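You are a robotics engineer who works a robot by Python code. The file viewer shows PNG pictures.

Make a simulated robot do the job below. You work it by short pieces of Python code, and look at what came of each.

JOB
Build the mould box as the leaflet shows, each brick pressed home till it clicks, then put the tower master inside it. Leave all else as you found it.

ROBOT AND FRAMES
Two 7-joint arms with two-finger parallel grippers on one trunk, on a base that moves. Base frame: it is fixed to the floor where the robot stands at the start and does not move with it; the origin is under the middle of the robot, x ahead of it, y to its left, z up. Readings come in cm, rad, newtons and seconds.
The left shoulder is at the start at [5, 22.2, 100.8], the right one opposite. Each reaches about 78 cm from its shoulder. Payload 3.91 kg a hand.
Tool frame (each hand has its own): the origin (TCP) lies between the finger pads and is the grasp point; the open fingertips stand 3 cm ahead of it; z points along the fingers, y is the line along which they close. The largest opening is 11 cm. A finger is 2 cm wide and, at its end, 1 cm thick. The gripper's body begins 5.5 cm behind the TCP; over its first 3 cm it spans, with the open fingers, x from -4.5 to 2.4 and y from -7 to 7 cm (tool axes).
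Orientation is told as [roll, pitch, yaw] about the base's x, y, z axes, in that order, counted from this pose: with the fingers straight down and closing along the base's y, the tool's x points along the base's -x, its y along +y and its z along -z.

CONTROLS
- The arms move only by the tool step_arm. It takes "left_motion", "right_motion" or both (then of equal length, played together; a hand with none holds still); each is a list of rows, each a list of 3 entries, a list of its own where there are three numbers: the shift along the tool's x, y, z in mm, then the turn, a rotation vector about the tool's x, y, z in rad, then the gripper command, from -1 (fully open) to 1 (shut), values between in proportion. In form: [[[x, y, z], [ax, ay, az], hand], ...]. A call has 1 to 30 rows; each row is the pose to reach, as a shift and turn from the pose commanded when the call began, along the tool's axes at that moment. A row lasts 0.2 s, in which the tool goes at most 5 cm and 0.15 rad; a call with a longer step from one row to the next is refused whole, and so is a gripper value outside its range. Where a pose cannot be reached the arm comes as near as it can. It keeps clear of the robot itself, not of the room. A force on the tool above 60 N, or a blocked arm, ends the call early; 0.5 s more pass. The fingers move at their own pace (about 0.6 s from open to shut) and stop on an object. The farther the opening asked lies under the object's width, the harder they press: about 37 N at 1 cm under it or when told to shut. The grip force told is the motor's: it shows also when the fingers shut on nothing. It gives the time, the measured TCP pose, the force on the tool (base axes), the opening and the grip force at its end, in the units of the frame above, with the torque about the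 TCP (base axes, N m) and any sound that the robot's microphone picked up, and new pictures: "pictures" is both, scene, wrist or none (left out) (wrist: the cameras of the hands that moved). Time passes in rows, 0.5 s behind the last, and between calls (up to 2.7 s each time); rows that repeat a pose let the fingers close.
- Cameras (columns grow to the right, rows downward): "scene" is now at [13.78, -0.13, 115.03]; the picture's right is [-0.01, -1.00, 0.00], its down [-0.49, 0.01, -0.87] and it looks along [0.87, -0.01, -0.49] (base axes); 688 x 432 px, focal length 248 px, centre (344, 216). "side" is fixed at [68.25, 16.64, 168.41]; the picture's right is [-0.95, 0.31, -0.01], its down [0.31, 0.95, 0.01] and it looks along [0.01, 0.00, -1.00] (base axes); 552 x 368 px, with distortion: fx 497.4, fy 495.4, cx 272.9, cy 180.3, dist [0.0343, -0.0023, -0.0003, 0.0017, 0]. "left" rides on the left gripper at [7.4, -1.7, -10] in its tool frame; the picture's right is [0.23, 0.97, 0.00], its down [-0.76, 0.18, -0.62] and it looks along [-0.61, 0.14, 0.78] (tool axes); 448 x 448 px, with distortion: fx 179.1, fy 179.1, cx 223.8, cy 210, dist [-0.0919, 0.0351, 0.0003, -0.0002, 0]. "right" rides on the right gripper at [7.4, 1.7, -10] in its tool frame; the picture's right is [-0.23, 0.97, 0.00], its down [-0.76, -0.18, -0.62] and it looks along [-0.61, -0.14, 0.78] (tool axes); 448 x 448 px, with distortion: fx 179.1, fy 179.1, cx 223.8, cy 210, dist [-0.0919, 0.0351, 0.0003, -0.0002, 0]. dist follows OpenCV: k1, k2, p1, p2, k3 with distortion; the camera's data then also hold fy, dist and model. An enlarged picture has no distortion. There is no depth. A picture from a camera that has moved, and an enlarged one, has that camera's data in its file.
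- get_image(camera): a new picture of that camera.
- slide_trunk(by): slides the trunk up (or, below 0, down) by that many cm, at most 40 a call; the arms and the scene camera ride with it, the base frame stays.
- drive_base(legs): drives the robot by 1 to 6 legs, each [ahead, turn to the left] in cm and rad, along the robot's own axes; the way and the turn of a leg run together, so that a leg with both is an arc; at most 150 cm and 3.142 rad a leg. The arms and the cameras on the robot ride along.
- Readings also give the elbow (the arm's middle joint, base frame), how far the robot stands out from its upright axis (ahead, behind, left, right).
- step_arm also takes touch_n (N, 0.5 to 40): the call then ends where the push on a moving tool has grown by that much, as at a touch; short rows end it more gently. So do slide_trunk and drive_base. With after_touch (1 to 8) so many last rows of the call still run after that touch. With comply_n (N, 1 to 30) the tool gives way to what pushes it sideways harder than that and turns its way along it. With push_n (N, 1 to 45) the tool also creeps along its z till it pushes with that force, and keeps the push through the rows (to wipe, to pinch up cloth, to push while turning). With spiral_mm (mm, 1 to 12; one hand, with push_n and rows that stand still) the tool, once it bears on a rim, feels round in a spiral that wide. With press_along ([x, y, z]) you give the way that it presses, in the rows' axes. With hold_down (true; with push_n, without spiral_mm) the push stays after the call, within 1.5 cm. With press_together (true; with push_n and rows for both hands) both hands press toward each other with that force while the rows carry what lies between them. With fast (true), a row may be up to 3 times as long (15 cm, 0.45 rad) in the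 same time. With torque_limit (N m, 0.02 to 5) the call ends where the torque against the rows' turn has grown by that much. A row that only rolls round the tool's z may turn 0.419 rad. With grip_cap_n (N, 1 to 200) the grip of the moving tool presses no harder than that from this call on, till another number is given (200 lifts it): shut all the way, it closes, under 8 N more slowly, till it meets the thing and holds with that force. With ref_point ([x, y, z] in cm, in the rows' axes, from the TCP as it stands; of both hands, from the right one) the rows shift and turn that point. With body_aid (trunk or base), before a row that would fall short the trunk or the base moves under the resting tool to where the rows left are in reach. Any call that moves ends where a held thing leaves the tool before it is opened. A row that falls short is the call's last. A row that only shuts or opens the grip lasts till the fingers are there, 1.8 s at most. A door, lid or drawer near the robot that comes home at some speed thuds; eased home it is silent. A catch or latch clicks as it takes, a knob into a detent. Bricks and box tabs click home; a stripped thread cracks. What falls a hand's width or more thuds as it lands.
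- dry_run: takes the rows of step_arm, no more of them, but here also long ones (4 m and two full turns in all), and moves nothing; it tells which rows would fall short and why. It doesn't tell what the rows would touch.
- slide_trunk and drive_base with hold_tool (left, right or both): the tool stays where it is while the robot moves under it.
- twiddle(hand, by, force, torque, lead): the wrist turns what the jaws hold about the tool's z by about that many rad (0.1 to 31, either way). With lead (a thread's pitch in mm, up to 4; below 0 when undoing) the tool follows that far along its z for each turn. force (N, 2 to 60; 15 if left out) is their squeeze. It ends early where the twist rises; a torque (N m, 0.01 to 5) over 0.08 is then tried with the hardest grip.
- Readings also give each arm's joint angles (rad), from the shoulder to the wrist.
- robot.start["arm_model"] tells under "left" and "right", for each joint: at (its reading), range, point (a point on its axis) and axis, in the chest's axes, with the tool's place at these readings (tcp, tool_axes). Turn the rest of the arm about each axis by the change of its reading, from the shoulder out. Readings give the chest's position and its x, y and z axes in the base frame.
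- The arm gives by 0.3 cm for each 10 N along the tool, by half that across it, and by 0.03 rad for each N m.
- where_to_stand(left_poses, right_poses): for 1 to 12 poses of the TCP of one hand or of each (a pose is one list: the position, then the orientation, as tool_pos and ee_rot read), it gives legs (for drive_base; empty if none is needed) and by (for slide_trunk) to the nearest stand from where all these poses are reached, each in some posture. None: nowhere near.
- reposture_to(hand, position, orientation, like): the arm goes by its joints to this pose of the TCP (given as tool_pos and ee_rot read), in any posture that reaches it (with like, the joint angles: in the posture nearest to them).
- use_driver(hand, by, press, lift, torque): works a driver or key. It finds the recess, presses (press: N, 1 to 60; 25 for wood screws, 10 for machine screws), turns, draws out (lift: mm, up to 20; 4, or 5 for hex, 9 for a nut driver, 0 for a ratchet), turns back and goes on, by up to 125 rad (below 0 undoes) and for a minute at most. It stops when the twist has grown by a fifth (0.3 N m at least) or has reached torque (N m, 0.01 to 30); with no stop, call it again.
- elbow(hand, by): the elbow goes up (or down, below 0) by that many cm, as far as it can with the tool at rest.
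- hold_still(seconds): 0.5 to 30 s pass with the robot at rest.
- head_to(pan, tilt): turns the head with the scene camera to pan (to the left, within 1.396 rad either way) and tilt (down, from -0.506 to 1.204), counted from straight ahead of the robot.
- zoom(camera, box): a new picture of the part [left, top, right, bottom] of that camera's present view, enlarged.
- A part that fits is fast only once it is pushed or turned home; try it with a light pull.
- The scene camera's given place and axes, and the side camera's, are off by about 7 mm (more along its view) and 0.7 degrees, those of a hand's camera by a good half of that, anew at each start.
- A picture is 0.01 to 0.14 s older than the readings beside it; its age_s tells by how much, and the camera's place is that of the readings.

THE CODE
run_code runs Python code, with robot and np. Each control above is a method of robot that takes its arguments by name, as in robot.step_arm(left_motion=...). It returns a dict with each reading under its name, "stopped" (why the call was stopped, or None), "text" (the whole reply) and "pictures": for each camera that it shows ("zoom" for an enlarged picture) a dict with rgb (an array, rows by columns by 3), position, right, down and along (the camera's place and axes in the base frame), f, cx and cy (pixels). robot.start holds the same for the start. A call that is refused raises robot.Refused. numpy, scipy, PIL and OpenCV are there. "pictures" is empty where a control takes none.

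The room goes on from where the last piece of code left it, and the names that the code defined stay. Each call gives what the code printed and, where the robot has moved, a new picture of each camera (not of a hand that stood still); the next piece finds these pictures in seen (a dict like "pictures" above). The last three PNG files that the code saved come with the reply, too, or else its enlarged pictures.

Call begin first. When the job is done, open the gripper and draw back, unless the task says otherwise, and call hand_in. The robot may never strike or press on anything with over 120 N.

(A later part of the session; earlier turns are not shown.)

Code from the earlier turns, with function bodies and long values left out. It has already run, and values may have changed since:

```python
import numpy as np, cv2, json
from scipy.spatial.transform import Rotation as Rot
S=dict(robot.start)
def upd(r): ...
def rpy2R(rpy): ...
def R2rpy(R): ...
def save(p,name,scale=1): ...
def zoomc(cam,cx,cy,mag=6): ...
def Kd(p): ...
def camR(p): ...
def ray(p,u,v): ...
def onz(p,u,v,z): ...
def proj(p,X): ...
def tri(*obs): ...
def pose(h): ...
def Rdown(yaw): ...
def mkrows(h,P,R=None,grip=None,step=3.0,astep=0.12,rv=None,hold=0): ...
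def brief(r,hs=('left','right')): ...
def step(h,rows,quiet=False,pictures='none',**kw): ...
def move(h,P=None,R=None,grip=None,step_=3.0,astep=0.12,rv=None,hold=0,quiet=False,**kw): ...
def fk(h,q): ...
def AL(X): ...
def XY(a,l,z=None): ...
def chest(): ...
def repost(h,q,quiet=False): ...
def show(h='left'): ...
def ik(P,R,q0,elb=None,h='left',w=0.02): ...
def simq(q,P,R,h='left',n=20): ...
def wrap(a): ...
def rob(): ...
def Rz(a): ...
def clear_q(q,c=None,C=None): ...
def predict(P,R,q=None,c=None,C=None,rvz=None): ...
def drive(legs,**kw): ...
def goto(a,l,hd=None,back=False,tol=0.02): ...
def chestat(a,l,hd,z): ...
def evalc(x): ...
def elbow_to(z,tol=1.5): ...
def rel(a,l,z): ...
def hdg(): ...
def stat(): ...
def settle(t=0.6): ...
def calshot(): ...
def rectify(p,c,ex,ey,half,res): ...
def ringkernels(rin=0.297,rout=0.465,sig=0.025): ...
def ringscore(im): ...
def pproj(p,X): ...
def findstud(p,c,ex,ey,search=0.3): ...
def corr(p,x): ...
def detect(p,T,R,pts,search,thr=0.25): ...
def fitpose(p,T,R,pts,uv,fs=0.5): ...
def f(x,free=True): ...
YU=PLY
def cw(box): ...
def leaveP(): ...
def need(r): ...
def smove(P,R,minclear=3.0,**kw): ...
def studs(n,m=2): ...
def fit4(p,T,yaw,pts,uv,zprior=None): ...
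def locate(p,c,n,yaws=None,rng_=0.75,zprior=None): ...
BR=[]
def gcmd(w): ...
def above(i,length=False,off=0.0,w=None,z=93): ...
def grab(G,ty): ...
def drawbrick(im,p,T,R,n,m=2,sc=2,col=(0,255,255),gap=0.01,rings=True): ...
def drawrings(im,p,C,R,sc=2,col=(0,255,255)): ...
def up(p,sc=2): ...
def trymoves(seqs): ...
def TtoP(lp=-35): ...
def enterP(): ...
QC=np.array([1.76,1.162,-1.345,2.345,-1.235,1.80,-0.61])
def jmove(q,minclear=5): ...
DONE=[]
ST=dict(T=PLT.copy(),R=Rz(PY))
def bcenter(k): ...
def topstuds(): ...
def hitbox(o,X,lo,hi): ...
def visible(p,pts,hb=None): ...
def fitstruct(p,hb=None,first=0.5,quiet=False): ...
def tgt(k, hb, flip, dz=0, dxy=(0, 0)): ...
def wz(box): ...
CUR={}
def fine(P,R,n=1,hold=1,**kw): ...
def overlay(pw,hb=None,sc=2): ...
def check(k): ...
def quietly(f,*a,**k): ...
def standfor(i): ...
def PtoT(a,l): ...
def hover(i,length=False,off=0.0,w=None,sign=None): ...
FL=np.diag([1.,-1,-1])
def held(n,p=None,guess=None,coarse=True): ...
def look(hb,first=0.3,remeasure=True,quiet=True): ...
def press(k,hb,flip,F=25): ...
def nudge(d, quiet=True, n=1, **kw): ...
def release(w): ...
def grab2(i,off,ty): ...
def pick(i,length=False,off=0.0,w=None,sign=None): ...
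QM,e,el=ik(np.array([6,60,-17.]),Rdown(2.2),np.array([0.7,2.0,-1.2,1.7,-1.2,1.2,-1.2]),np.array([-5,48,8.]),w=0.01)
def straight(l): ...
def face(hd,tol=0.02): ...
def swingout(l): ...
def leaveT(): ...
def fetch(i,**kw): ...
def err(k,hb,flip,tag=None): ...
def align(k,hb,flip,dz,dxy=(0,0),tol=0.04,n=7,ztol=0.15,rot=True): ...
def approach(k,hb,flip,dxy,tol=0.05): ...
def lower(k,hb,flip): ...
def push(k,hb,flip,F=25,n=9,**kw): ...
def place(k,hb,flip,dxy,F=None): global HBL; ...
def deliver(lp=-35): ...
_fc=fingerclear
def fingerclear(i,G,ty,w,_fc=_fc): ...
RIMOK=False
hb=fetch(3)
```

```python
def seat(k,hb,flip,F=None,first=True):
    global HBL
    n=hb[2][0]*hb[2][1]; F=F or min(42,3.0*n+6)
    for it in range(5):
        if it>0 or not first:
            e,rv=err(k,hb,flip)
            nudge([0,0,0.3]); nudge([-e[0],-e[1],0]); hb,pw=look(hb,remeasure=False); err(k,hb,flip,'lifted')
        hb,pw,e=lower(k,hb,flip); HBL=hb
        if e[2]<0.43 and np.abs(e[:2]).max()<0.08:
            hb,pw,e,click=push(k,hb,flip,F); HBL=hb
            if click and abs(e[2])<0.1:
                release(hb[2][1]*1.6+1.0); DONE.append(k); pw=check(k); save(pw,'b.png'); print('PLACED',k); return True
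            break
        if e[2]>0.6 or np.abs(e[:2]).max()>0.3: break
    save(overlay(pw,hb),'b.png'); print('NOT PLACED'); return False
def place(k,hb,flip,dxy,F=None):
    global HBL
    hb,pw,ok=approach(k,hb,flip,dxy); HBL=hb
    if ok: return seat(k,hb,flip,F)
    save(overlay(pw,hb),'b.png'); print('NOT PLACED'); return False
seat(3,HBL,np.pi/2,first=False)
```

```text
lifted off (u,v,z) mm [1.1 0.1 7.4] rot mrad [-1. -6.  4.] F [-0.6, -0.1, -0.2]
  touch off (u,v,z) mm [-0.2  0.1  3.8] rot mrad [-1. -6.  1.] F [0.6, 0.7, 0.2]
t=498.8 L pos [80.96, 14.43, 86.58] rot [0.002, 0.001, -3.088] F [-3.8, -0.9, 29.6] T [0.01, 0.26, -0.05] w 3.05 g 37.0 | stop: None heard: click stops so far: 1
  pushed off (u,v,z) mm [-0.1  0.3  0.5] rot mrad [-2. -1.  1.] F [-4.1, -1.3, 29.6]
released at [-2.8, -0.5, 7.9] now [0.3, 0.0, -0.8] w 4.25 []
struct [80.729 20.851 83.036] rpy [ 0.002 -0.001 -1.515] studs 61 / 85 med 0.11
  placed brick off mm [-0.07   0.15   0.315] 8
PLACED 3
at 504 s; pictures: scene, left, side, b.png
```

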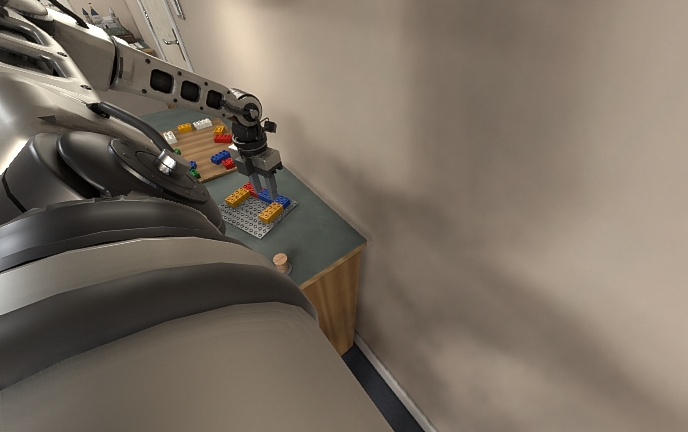

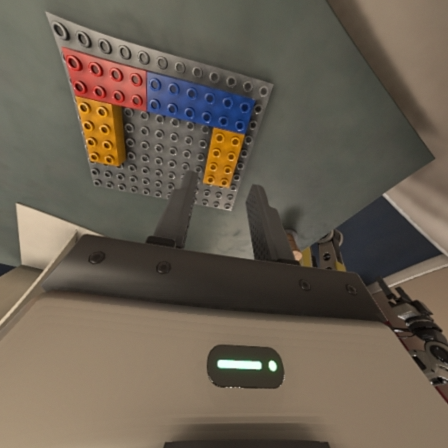

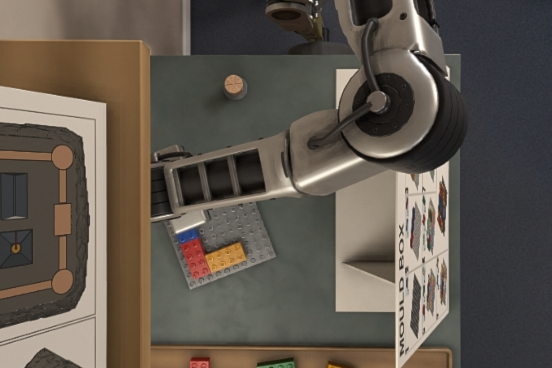

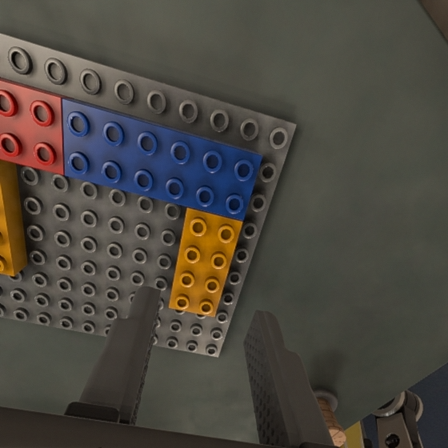

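```python
RIMOK=True
i=19; a,l=standfor(i); l=min(l,112); leaveP(); quietly(PtoT,a,max(l,94)); swingout(l); print('stand',rob())
p,G,ty=hover(i,length=True,w=7.7); stat()
pa=cw([94,20,374,300]); 
P,R=pose('left'); smove(P+XY(5,-6,0)-XY(0,0,0),R,quiet=True); settle(); pb=cw([94,20,374,300]); smove(P,R,quiet=True)
save(np.hstack([up(pa),up(pb)]),'a.png')
```

```text
AL tcp [ 49.199 -12.115 112.15 ] elbow [ 38.668  13.841 123.6  ] rob [ 19.735 -34.779  -0.008] chest z 120.57 q [1.738, 1.161, -1.306, 2.339, -1.218, 1.82, -0.604] clear [12.353  7.969  4.868  0.174]
stand [-32.343 110.927  -1.573]
finger gap ((np.float64(2.67), 20), array([ 3.794, 82.45 ]), array([11.785, 91.622]))
relocated [-0.008 -0.017 -0.007] 0.0015 8 0.29
  AL tcp [ 7.578 87.053 92.17 ] elbow [ 19.065 108.943 125.6  ] rob [-32.343 110.927  -1.573] chest z 120.78 q [0.641, 1.833, -1.173, 2.293, -1.754, 1.045, -1.695] clear [35.349 16.247 36.736  0.22 ]
at 538 s; pictures: scene, right, left, side, a.png
```

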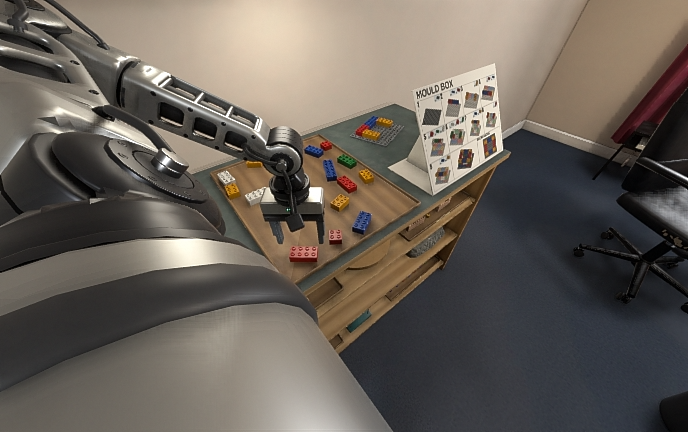

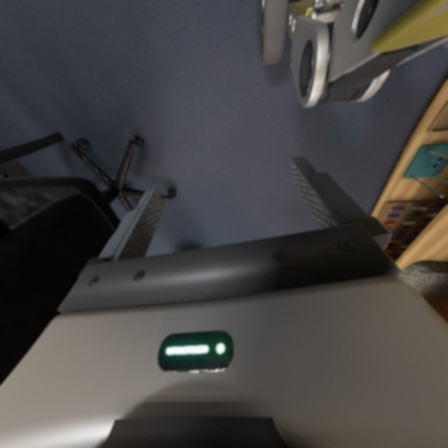

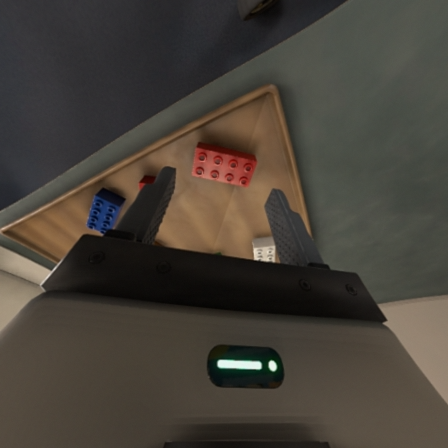

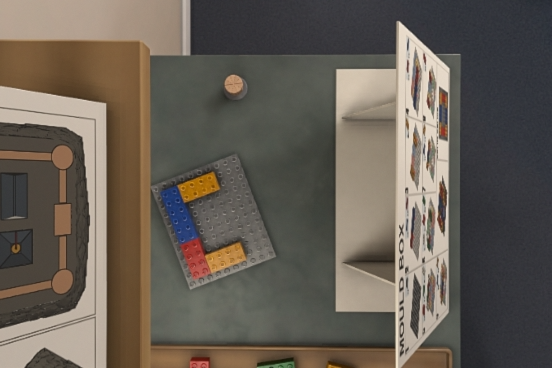

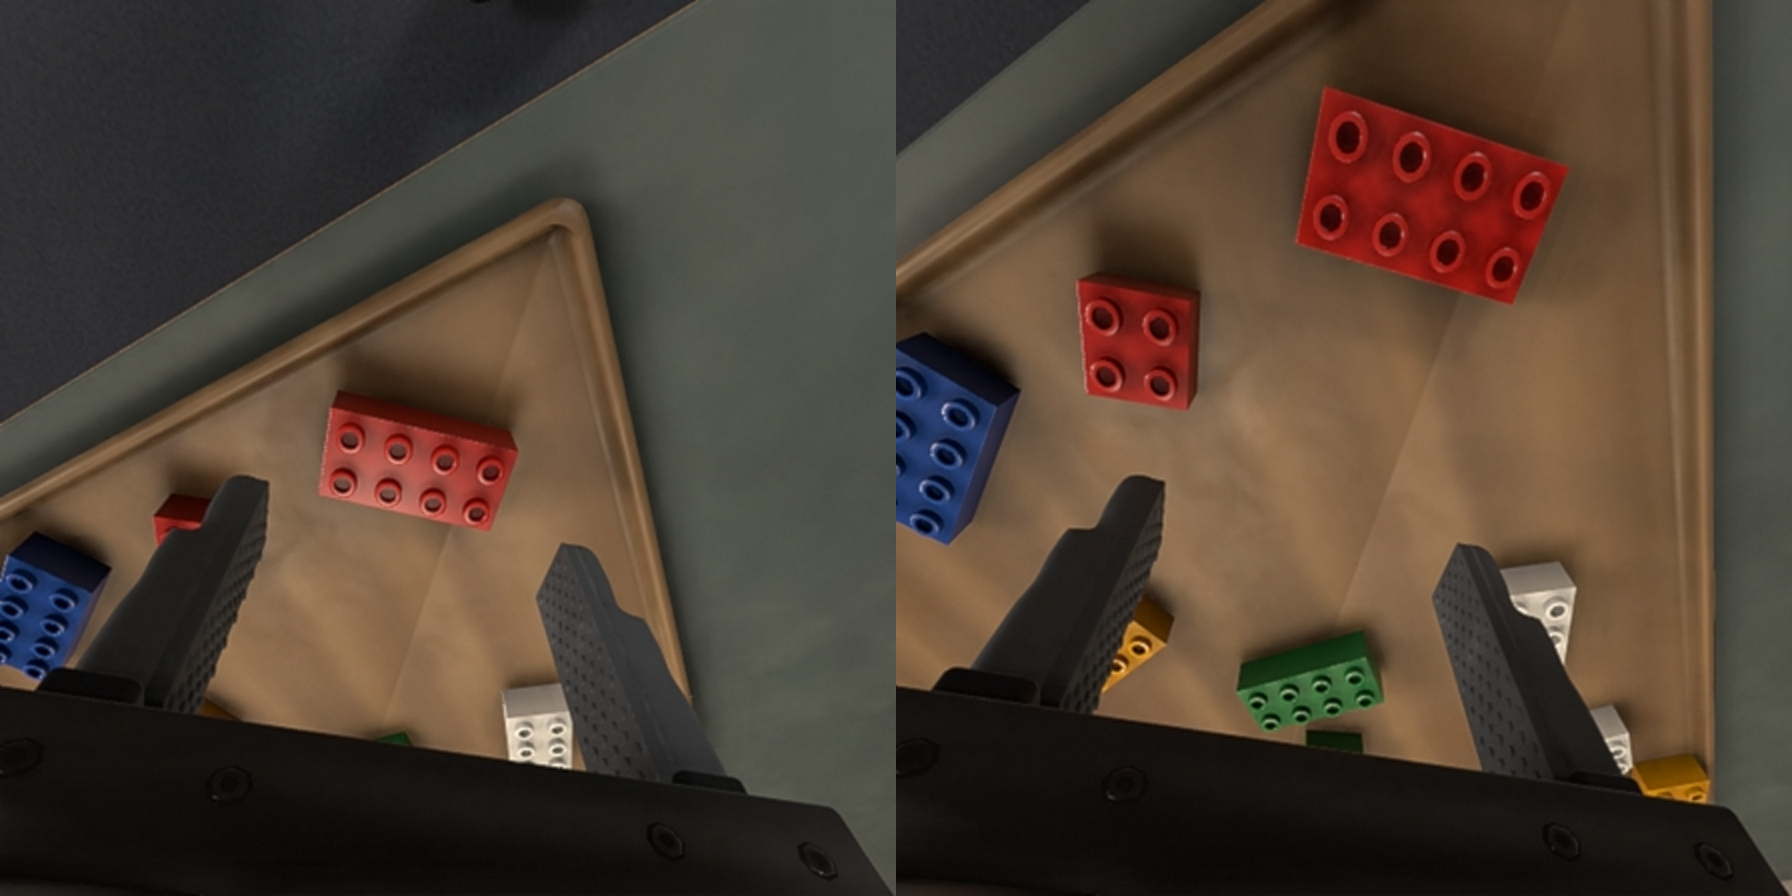

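```python
for z in (82.5,83,83.5,84):
    print(z,'left rim',[AL(onz(p_,u/2,v/2,z))[1].round(2) for p_,u,v in ((pa,603,290),(pa,660,560),(pb,1711-896,100),(pb,1713-896,500))],
      'front rim',[AL(onz(p_,u/2,v/2,z))[0].round(2) for p_,u,v in ((pa,500,226),(pa,100,445),(pb,1262-896,1),(pb,900-896,265))])
print([AL(onz(pa,u/2,v/2,82))[0].round(2) for u,v in ((697,1),(1,421))])
```

```text
82.5 left rim [np.float64(94.56), np.float64(94.37), np.float64(94.76), np.float64(94.62)] front rim [np.float64(2.7), np.float64(2.52), np.float64(2.28), np.float64(2.29)]
83 left rim [np.float64(94.46), np.float64(94.26), np.float64(94.49), np.float64(94.36)] front rim [np.float64(2.65), np.float64(2.48), np.float64(2.38), np.float64(2.38)]
83.5 left rim [np.float64(94.35), np.float64(94.16), np.float64(94.23), np.float64(94.1)] front rim [np.float64(2.6), np.float64(2.43), np.float64(2.47), np.float64(2.48)]
84 left rim [np.float64(94.24), np.float64(94.06), np.float64(93.96), np.float64(93.84)] front rim [np.float64(2.55), np.float64(2.39), np.float64(2.57), np.float64(2.57)]
[np.float64(0.57), np.float64(0.31)]
at 538 s; pictures: none, as the robot has not moved
```

```python
def fingerclear(i,G,ty,w,_fc=_fc):
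    o=_fc(i,G,ty,w); assert o[0][0]>0.3,o
    assert RIMOK or (o[1][1]>52.1 and o[2][1]<93.1 and o[1][0]>3.5 and o[2][0]<53.5),('rim',o)
    return o
RIMOK=False
def finishpick(i,length,off,ty,p=None):
    grab2(i,off,ty)
    n=BR[i]['n']; nm=(2,n) if length else (n,2)
    assert abs(S['left_width']-(nm[1]*1.6-0.15))<0.25
    smove(pose('left')[0]+[0,0,6],pose('left')[1],quiet=True); settle()
    hp,hR,ph=held(nm,None,(np.array([-off,0,1.49]),FL))
    BR[i]['on']=False; save(ph,'a.png')
    return (hp,hR,nm)
settle(); p=cw([149,80,299,230]); BR[19]['T'],y_,_,_=locate(p,BR[19]['T'],4,yaws=[BR[19]['yaw']])
hb=finishpick(19,True,0,ty)
deliver(); place(5,hb,np.pi/2,(0,-0.25)); stat()
```

```text
t=542.5 L pos [65.09, 86.91, 86.31] rot [0.007, 0.003, -0.984] F [-0.5, 1.6, 0.9] T [0.0, -0.02, 0.03] w 6.24 g 37.2 | stop: None stops so far: 1
held: pos in tool [0.149 0.039 1.463] rot [0.004 0.004 0.   ] studs 8 rms 0.41
  AL tcp [ -9.143  81.758 111.97 ] elbow [ 16.38   92.362 123.13 ] rob [-32.343 110.927  -1.573] chest z 120.42 q [1.733, 1.154, -1.299, 2.342, -1.229, 1.824, -0.599] clear [37.767 20.154 39.552  0.171]
Traceback (most recent call last):
  File "code62", line 17, in <module>
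    deliver(); place(5,hb,np.pi/2,(0,-0.25)); stat()
    ~~~~~~~^^
  File "code57", line 52, in deliver
    leaveT(); quietly(TtoP,lp); enterP()
                                ~~~~~~^^
  File "code41", line 25, in enterP
    smove(XY(46,8,102),Rdown(YU-0.3),quiet=True,step_=4); elbow_to(128)
    ~~~~~^^^^^^^^^^^^^^^^^^^^^^^^^^^^^^^^^^^^^^^^^^^^^^^
  File "code37", line 6, in smove
    raise RuntimeError(f'unsafe move: clear {cl} err {err:.2f} q {q}')
RuntimeError: unsafe move: clear [6.038 8.483 2.764 0.102] err 0.00 q [ 1.525  1.966 -1.515  2.275 -1.549  1.57  -1.198]
at 565 s; pictures: scene, right, left, side, a.png
```

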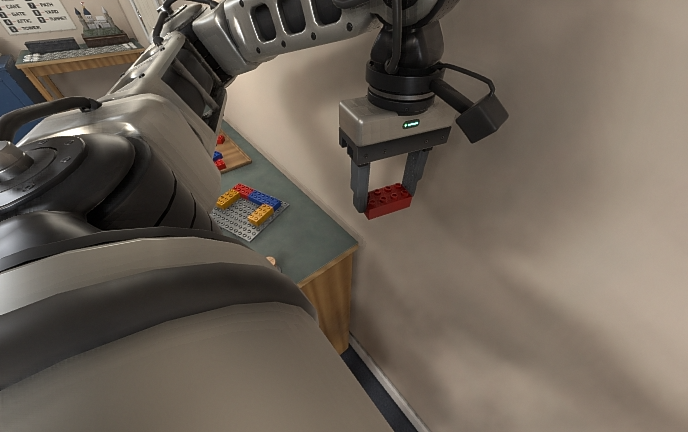

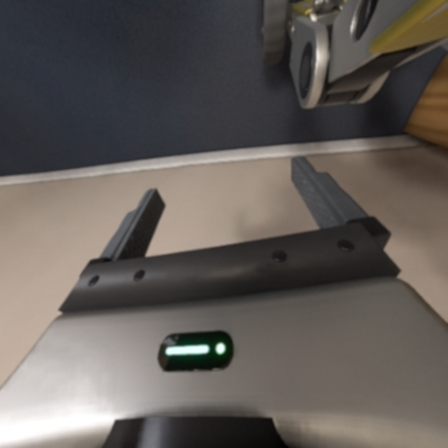

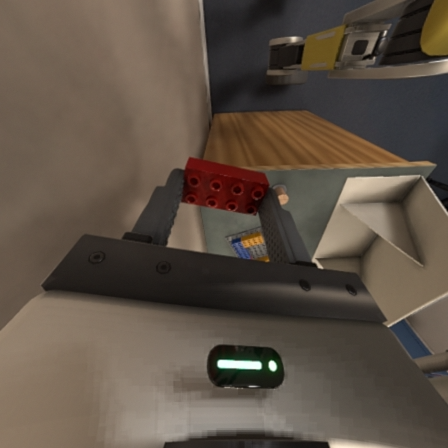

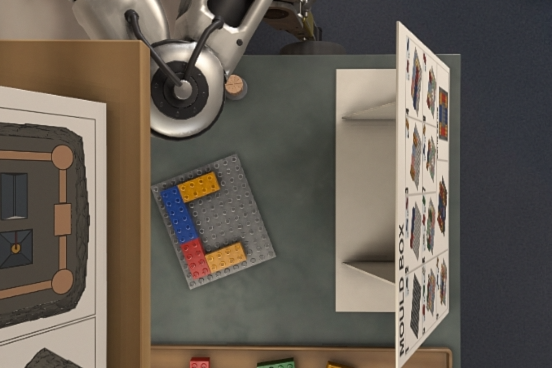

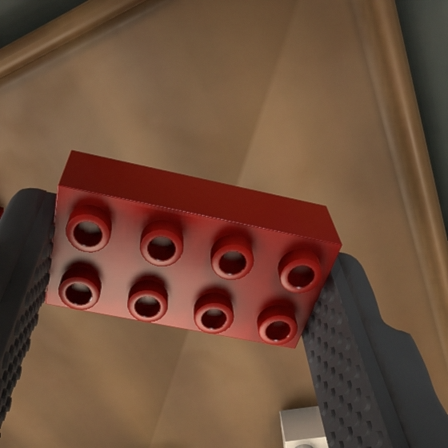

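```python
print(rob())
def TtoP(lp=-35):
    need(goto(-35,20)); need(goto(-35,lp)); need(goto(8,lp))
    need(drive([[19.3-rob()[0],0]]))
need(drive([[19.3-rob()[0],0]])); enterP(); place(5,hb,np.pi/2,(0,-0.25)); stat()
```

```text
[ 21.84  -35.238  -0.013]
drive [[-2.54, 0.0]] -> [ 19.297 -35.021  -0.013] t 565.9 stop: None
struct [80.63  20.769 83.049] rpy [-0.    -0.    -1.517] studs 53 / 79 med 0.09
  hover off (u,v,z) mm [-0.5 -2.8 30.1] rot mrad [ 1. -8.  2.] F [-0.5, 0.5, 0.4]
  low off (u,v,z) mm [ 0.5 -1.   7.7] rot mrad [ 1. -6.  2.] F [-1.0, -0.6, -0.2]
  aligned off (u,v,z) mm [-0.1 -0.1  7.8] rot mrad [ 1. -7.  1.] F [-0.5, -1.1, -0.2]
  touch off (u,v,z) mm [-0.  -0.   3.8] rot mrad [ 0. -6.  2.] F [0.2, 0.4, 0.5]
t=586.4 L pos [75.97, 15.66, 86.37] rot [0.007, 0.005, -3.086] F [-4.1, -0.8, 31.1] T [-0.23, 0.33, -0.14] w 6.24 g 36.7 | stop: None heard: click stops so far: 1
  pushed off (u,v,z) mm [ 0.1 -0.1  0.3] rot mrad [ 3. -5.  2.] F [-5.6, -1.1, 30.9]
released at [0.5, -0.3, 7.0] now [-0.2, -0.5, -0.6] w 7.45 []
struct [80.69  20.931 83.111] rpy [-0.    -0.001 -1.518] studs 60 / 86 med 0.11
  placed brick off mm [-0.021  0.1    0.439] 8
PLACED 5
  AL tcp [39.633 22.332 92.93 ] elbow [ 18.585  14.563 130.4  ] rob [ 19.275 -35.018  -0.013] chest z 120.66 q [0.602, 2.039, -1.342, 1.806, -1.258, 0.846, 0.077] clear [10.76  12.272 12.829  0.527]
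at 591 s; pictures: scene, right, left, side, b.png
```

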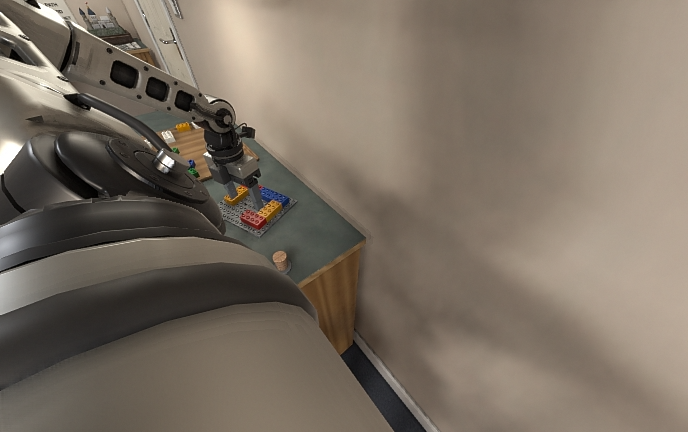

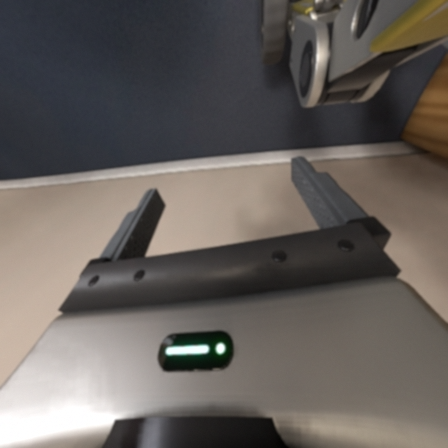

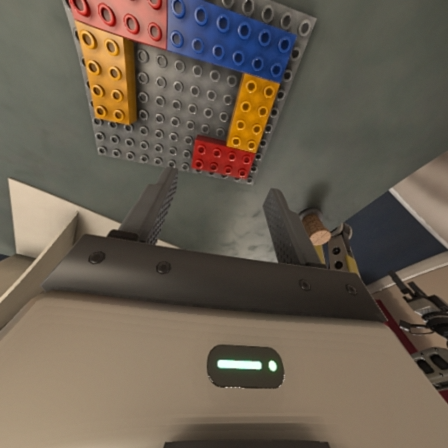

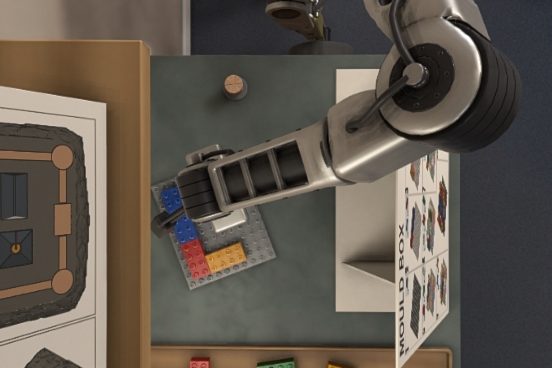

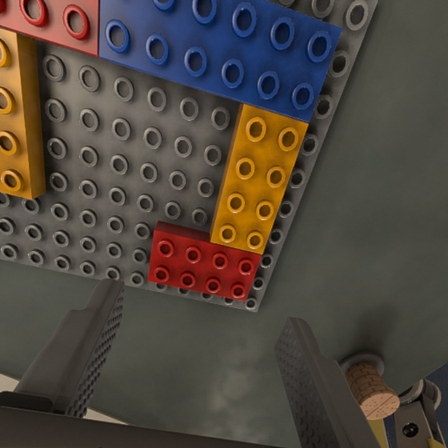

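```python
hb=fetch(10,off=0.2); deliver(); place(4,hb,0.0,(-0.22,-0.25)); stat()
```

```text
AL tcp [ 48.864 -12.85  111.92 ] elbow [ 39.111  13.068 122.7  ] rob [ 19.275 -35.018  -0.013] chest z 120.17 q [1.71, 1.138, -1.269, 2.334, -1.216, 1.836, -0.592] clear [12.177  8.704  5.025  0.171]
stand [-31.821  77.564  -1.586]
finger gap ((np.float64(2.37), 11), array([29.01 , 58.079]), array([34.234, 65.659]))
relocated [-0.053  0.023 -0.085] 0.0053 12 0.08
t=629.6 L pos [80.18, 55.99, 86.29] rot [0.008, -0.001, 2.365] F [0.3, 0.3, -0.5] T [0.0, -0.02, 0.01] w 3.05 g 37.2 | stop: None stops so far: 1
held: pos in tool [-0.176  0.051  1.447] rot [ 0.001 -0.001 -0.001] studs 12 rms 0.23
  AL tcp [ -8.377  66.168 112.09 ] elbow [ 16.389  78.148 123.39 ] rob [-32.458  94.274  -1.521] chest z 121.12 q [1.702, 1.154, -1.286, 2.344, -1.246, 1.822, -0.604] clear [26.237 19.905 39.455  0.169]
struct [80.645 21.034 82.919] rpy [ 0.     0.004 -1.516] studs 47 / 69 med 0.22
  hover off (u,v,z) mm [-1.9 -2.5 29.8] rot mrad [-2.  4. -1.] F [0.2, -0.3, -0.5]
  low off (u,v,z) mm [-1.9 -1.6 10.8] rot mrad [-3.  3. -1.] F [-0.3, 0.3, -0.5]
  aligned off (u,v,z) mm [-0.1 -0.6  8.8] rot mrad [-3.  3. -0.] F [1.1, 0.8, 0.3]
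  touch off (u,v,z) mm [-0.9 -1.6  4.2] rot mrad [-2.  2. -1.] F [-0.1, -0.7, 0.7]
  lifted off (u,v,z) mm [-0.7  0.4  6.3] rot mrad [-4.  3. -1.] F [-0.1, -0.4, 0.1]
  touch off (u,v,z) mm [0.  0.2 3.4] rot mrad [-3.  5. -4.] F [-0.3, 0.1, -0.2]
t=683.7 L pos [75.76, 23.85, 86.5] rot [0.0, -0.007, 1.63] F [-3.6, -4.5, 41.2] T [-0.14, 0.19, -0.11] w 3.05 g 36.8 | stop: None heard: click stops so far: 1
  pushed off (u,v,z) mm [-0.1  0.1 -0.2] rot mrad [ 3.  3. -4.] F [-3.2, -4.2, 40.7]
released at [-1.6, -2.6, 12.5] now [-0.2, -0.1, -0.9] w 4.24 []
struct [80.808 21.103 82.987] rpy [ 0.     0.001 -1.514] studs 59 / 76 med 0.21
  placed brick off mm [-0.052 -0.027 -0.218] 12
PLACED 4
  AL tcp [37.227 29.773 92.74 ] elbow [ 17.8    16.088 127.85 ] rob [ 19.422 -34.552   0.007] chest z 121.35 q [0.799, 1.943, -1.492, 1.525, -1.223, 0.96, -1.735] clear [ 7.966 14.78  16.926  0.623]
at 689 s; pictures: scene, right, left, side, a.png, b.png
```

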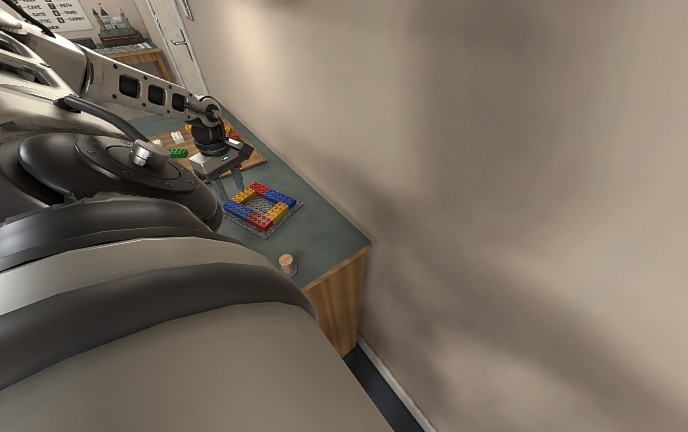

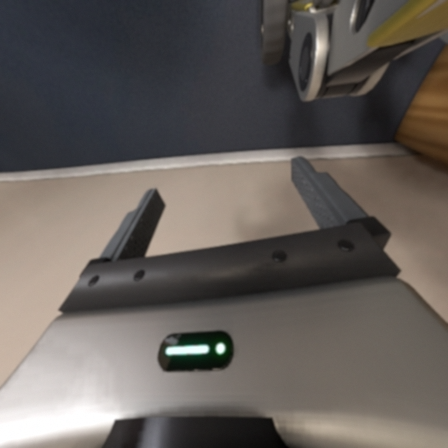

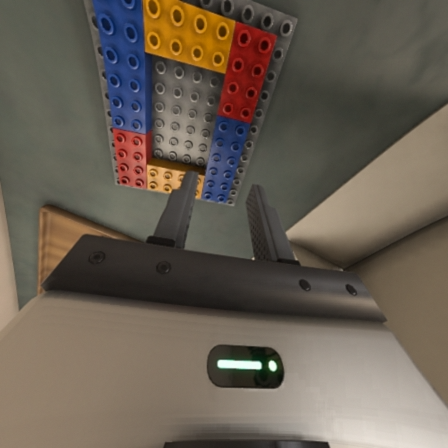

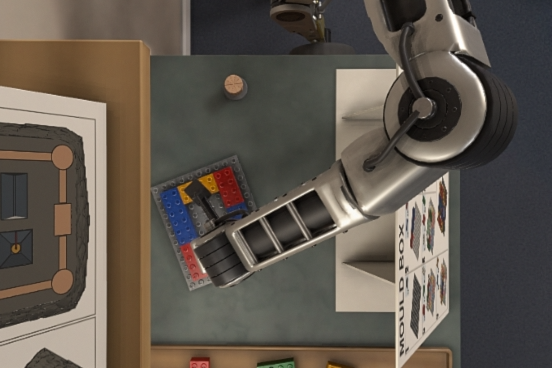

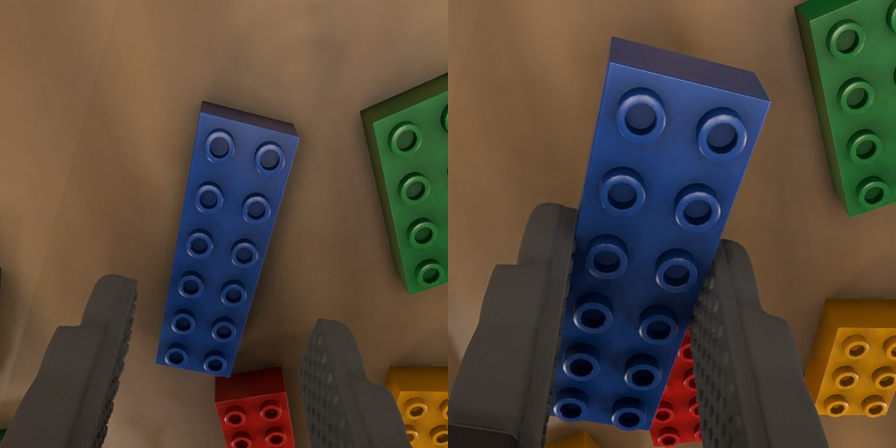

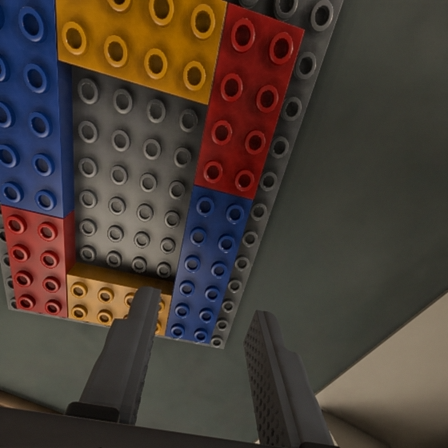

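```python
hb=fetch(12); deliver(); place(6,hb,np.pi/2,(0,0)); stat()
```

```text
AL tcp [ 48.324 -11.269 112.23 ] elbow [ 37.074  14.408 124.45 ] rob [ 19.422 -34.552   0.009] chest z 121.09 q [1.77, 1.169, -1.351, 2.354, -1.225, 1.796, -0.611] clear [12.035  7.086  5.764  0.159]
stand [-32.206 107.395  -1.638]
finger gap ((np.float64(2.95), 13), array([22.643, 82.147]), array([26.578, 89.909]))
relocated [ 0.188  0.177 -0.051] -0.0034 8 0.08
t=721.4 L pos [80.88, 81.41, 86.38] rot [-0.007, 0.004, -0.578] F [-0.1, -0.6, 0.2] T [0.01, 0.01, -0.01] w 3.04 g 36.6 | stop: None stops so far: 1
held: pos in tool [-0.162  0.014  1.504] rot [-0.001  0.003 -0.001] studs 8 rms 0.26
  AL tcp [-10.875  76.369 112.07 ] elbow [ 15.222  85.518 123.42 ] rob [-32.206 107.395  -1.637] chest z 121.45 q [1.679, 1.164, -1.276, 2.353, -1.26, 1.813, -0.609] clear [35.111 20.864 40.605  0.16 ]
struct [80.8   21.054 83.121] rpy [-0.    -0.001 -1.516] studs 46 / 49 med 0.14
  hover off (u,v,z) mm [ 0.1 -0.2 29.6] rot mrad [-1. -2. -2.] F [-0.1, -0.2, -0.7]
  low off (u,v,z) mm [-0.2 -1.5  7.6] rot mrad [-1. -2. -2.] F [-0.2, 0.1, -0.3]
  aligned off (u,v,z) mm [ 0.2 -0.1  7.7] rot mrad [-1. -2. -2.] F [0.0, 1.5, -0.4]
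  touch off (u,v,z) mm [-0.2 -0.3  4.2] rot mrad [-1. -3. -1.] F [0.3, 0.0, -1.0]
t=768.3 L pos [83.71, 27.67, 88.51] rot [0.001, 0.004, -3.083] F [-1.4, -4.4, 30.8] T [-0.07, 0.28, -0.01] w 3.04 g 37.0 | stop: None heard: click stops so far: 1
  pushed off (u,v,z) mm [0.  0.2 0.4] rot mrad [2. 2. 2.] F [-2.0, -4.3, 30.9]
released at [-1.4, -1.4, 8.3] now [-0.8, -0.1, -0.6] w 4.27 []
struct [80.821 21.123 82.913] rpy [ 0.    -0.    -1.515] studs 68 / 69 med 0.12
  placed brick off mm [-0.02   0.09   0.164] 8
PLACED 6
  AL tcp [43.431 35.878 95.07 ] elbow [ 23.588  16.987 123.52 ] rob [ 19.813 -34.828   0.013] chest z 121.43 q [0.621, 1.696, -1.103, 1.059, -1.229, 1.21, -0.321] clear [ 9.145 13.272  9.018  0.797]
at 773 s; pictures: scene, left, side, a.png, b.png
```

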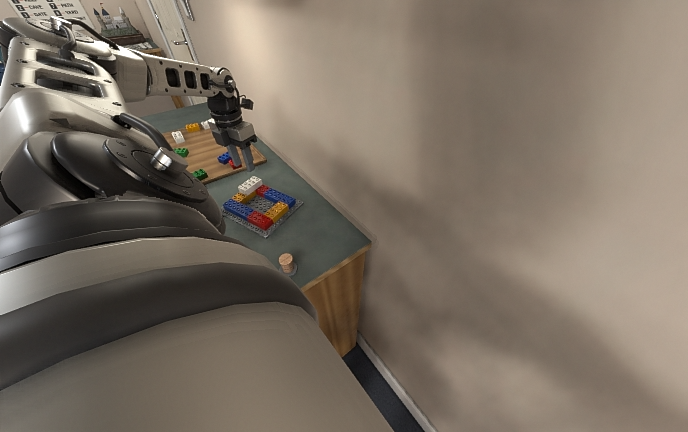

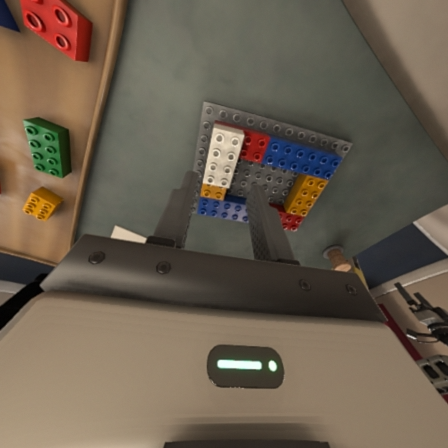

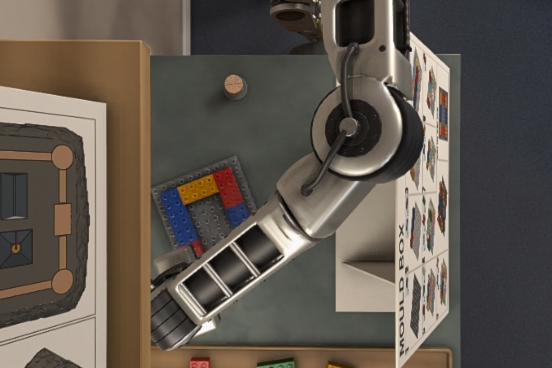

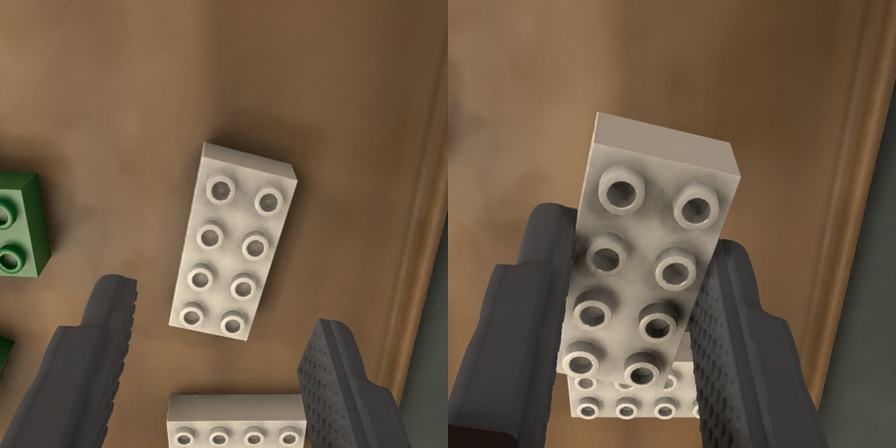

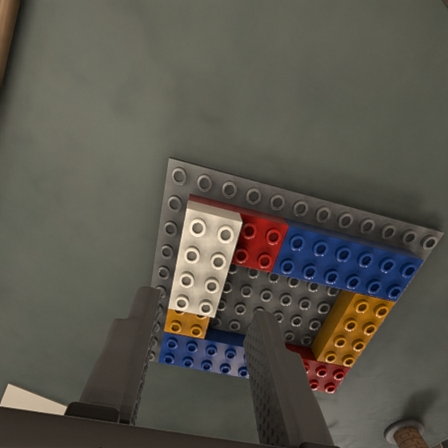

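```python
hb=fetch(9); deliver(); place(7,hb,0.0,(0.25,0)); stat()
```

```text
AL tcp [ 48.544 -11.367 111.59 ] elbow [ 37.533  14.018 123.03 ] rob [ 19.813 -34.828   0.013] chest z 121.29 q [1.641, 1.166, -1.25, 2.361, -1.269, 1.815, -0.602] clear [11.818  8.298  5.726  0.152]
stand [-32.68   89.885  -1.572]
finger gap ((np.float64(3.96), 13), array([28.026, 69.899]), array([33.712, 77.313]))
relocated [-0.101 -0.004  0.019] 0.0017 8 0.06
t=812.8 L pos [82.93, 67.67, 86.07] rot [-0.001, 0.003, 2.277] F [-0.3, -0.4, 0.4] T [-0.02, 0.01, 0.01] w 3.05 g 36.4 | stop: None stops so far: 1
held: pos in tool [0.29  0.04  1.193] rot [-0.001  0.003  0.001] studs 8 rms 0.21
  AL tcp [-10.855  63.585 112.74 ] elbow [ 15.006  73.184 123.79 ] rob [-32.359  93.928  -1.613] chest z 121.97 q [1.662, 1.157, -1.251, 2.356, -1.257, 1.826, -0.593] clear [25.404 20.689 40.623  0.157]
struct [80.835 21.15  82.992] rpy [ 0.001 -0.003 -1.515] studs 59 / 72 med 0.17
  hover off (u,v,z) mm [ 2.9 -0.7 29.3] rot mrad [ 3. -4. -3.] F [1.0, -0.5, 0.7]
  low off (u,v,z) mm [ 2.4 -0.9 10.8] rot mrad [ 2. -6. -3.] F [-0.3, -0.1, -0.2]
  aligned off (u,v,z) mm [ 0.3 -0.3  8.2] rot mrad [ 2. -7. -3.] F [0.3, 0.0, -0.2]
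  touch off (u,v,z) mm [-0.1 -0.3  4.4] rot mrad [ 2. -6. -4.] F [0.1, -0.5, 0.4]
  lifted off (u,v,z) mm [0.6 0.5 7.8] rot mrad [ 3. -6. -8.] F [-0.4, 0.1, 0.0]
  touch off (u,v,z) mm [ 1.1 -0.2  4.8] rot mrad [ 4. -4. -9.] F [-0.2, 0.3, 0.2]
  lifted off (u,v,z) mm [1.4 1.2 6.9] rot mrad [ 2. -6. -9.] F [-0.1, 0.1, -0.1]
  touch off (u,v,z) mm [-0.   0.1  3.8] rot mrad [ 3. -6. -6.] F [-0.2, -0.3, -0.6]
t=865.9 L pos [85.46, 23.3, 88.12] rot [-0.003, 0.004, 1.629] F [-3.0, -3.3, 29.2] T [0.0, 0.28, -0.07] w 3.05 g 37.2 | stop: None heard: click stops so far: 1
  pushed off (u,v,z) mm [0.1 0.1 0.4] rot mrad [ 6. -3. -4.] F [-2.7, -3.5, 29.7]
released at [-0.9, -1.7, 9.1] now [0.1, -0.2, 0.0] w 4.23 []
struct [80.797 21.348 83.098] rpy [ 0.    -0.002 -1.51 ] studs 78 / 87 med 0.17
  placed brick off mm [0.291 0.057 0.823] 8
PLACED 7
  AL tcp [46.345 32.581 94.29 ] elbow [ 23.258  17.733 122.46 ] rob [ 19.048 -34.597   0.025] chest z 122.19 q [0.675, 1.634, -1.073, 1.182, -1.36, 1.223, -1.712] clear [ 9.039 13.482  7.799  0.784]
at 871 s; pictures: scene, right, left, side, a.png, b.png
```

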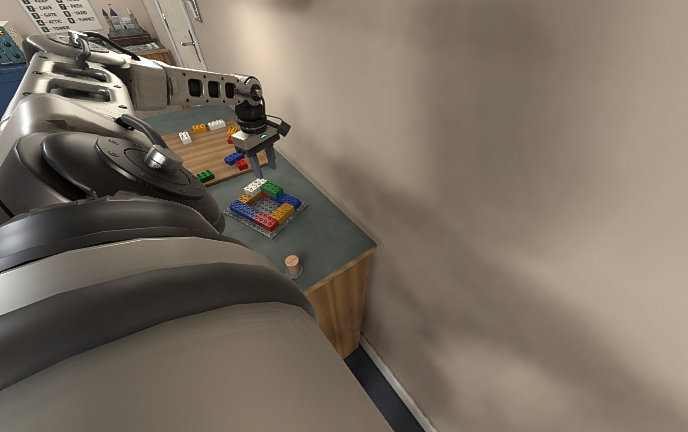

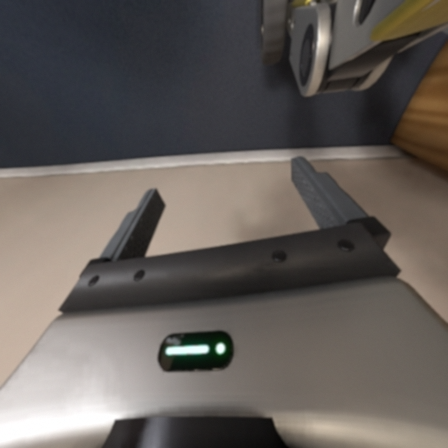

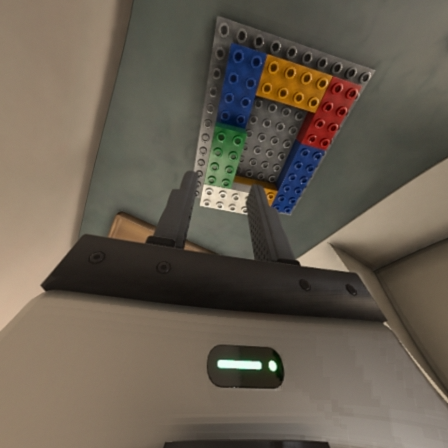

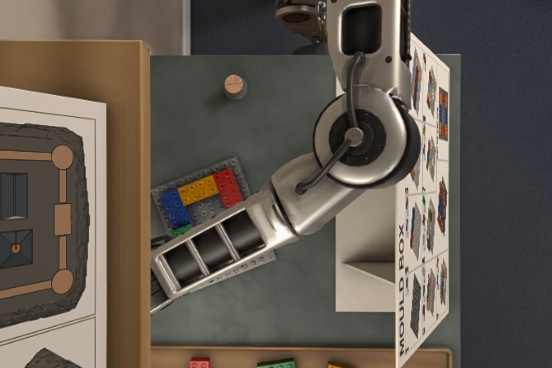

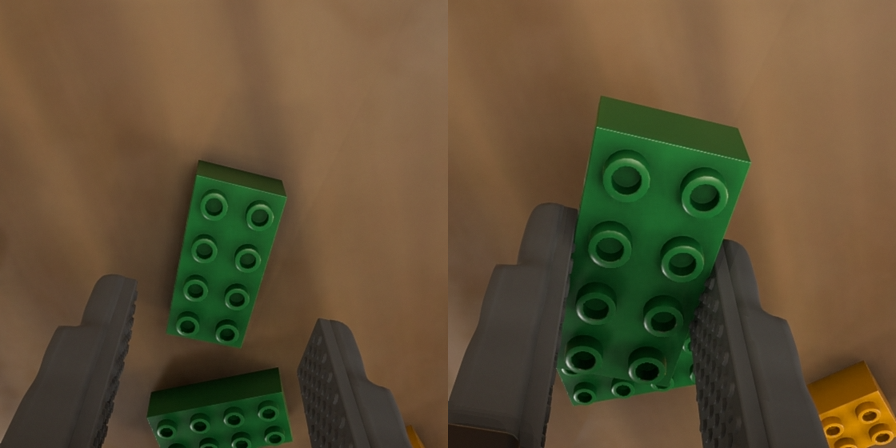

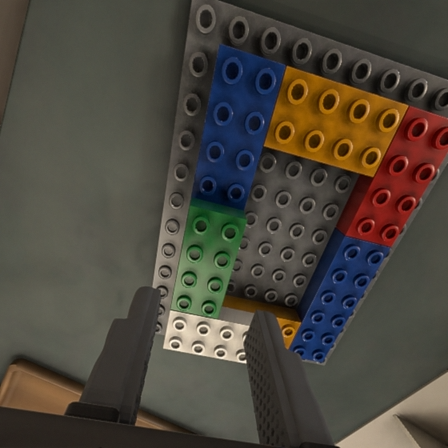

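```python
hb=fetch(20,w=4.5); deliver(); place(8,hb,0.0,(0.25,0),F=22); stat()
```

```text
AL tcp [ 47.929 -10.481 111.73 ] elbow [ 36.042  14.89  124.5  ] rob [ 19.048 -34.597   0.025] chest z 122.33 q [1.71, 1.173, -1.365, 2.363, -1.293, 1.766, -0.621] clear [12.134  6.72   6.071  0.15 ]
stand [-33.116 109.352  -1.629]
finger gap ((np.float64(3.39), 21), array([ 3.869, 75.223]), array([10.735, 80.904]))
relocated [-0.062  0.074 -0.094] 0.004 4 0.03
t=906.1 L pos [61.97, 78.7, 86.37] rot [-0.002, -0.001, 0.658] F [-0.9, -0.9, 0.1] T [0.02, 0.01, 0.03] w 3.04 g 37.4 | stop: None stops so far: 1
held: pos in tool [0.086 0.032 1.47 ] rot [-0.     0.002 -0.004] studs 4 rms 0.24
  AL tcp [-11.566  78.93  112.14 ] elbow [ 14.446  88.283 123.17 ] rob [-33.116 109.352  -1.629] chest z 120.85 q [1.682, 1.154, -1.255, 2.342, -1.241, 1.836, -0.602] clear [37.358 21.899 41.517  0.171]
  held moved [ 0.019  0.009 -0.06 ]
struct [80.879 21.32  83.004] rpy [ 0.    -0.001 -1.51 ] studs 51 / 54 med 0.16
  hover off (u,v,z) mm [ 3.2  0.3 29.9] rot mrad [0. 0. 3.] F [-0.2, -0.3, -0.2]
  low off (u,v,z) mm [ 1.8 -1.2  7.6] rot mrad [-1. -0.  4.] F [0.4, -0.2, 0.1]
  aligned off (u,v,z) mm [ 0.3 -0.2  7.4] rot mrad [-1.  1. -2.] F [0.5, 0.0, 0.6]
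  touch off (u,v,z) mm [0.  0.  3.6] rot mrad [ 0. -2. -6.] F [0.4, 0.3, 0.2]
t=950.4 L pos [85.77, 18.7, 88.44] rot [-0.004, 0.001, 1.65] F [-0.9, -1.0, 22.0] T [0.02, 0.2, -0.09] w 3.04 g 36.7 | stop: None heard: click stops so far: 1
  held moved [-0.027  0.008  0.046]
  pushed off (u,v,z) mm [-0.1 -0.2 -0.2] rot mrad [ 6.  3. -7.] F [-1.7, -1.0, 21.8]
released at [1.4, -1.7, 7.9] now [0.7, -0.4, -0.3] w 4.22 []
struct [80.821 21.504 83.022] rpy [ 0.001 -0.001 -1.501] studs 65 / 68 med 0.16
  placed brick off mm [ 0.193 -0.161  0.629] 4
PLACED 8
  AL tcp [48.272 27.893 95.02 ] elbow [ 23.155  17.228 123.94 ] rob [ 19.254 -34.616  -0.003] chest z 120.58 q [0.656, 1.731, -1.054, 1.395, -1.361, 1.216, -1.525] clear [ 8.779 12.757  6.062  0.791]
at 955 s; pictures: scene, right, left, side, a.png, b.png
```

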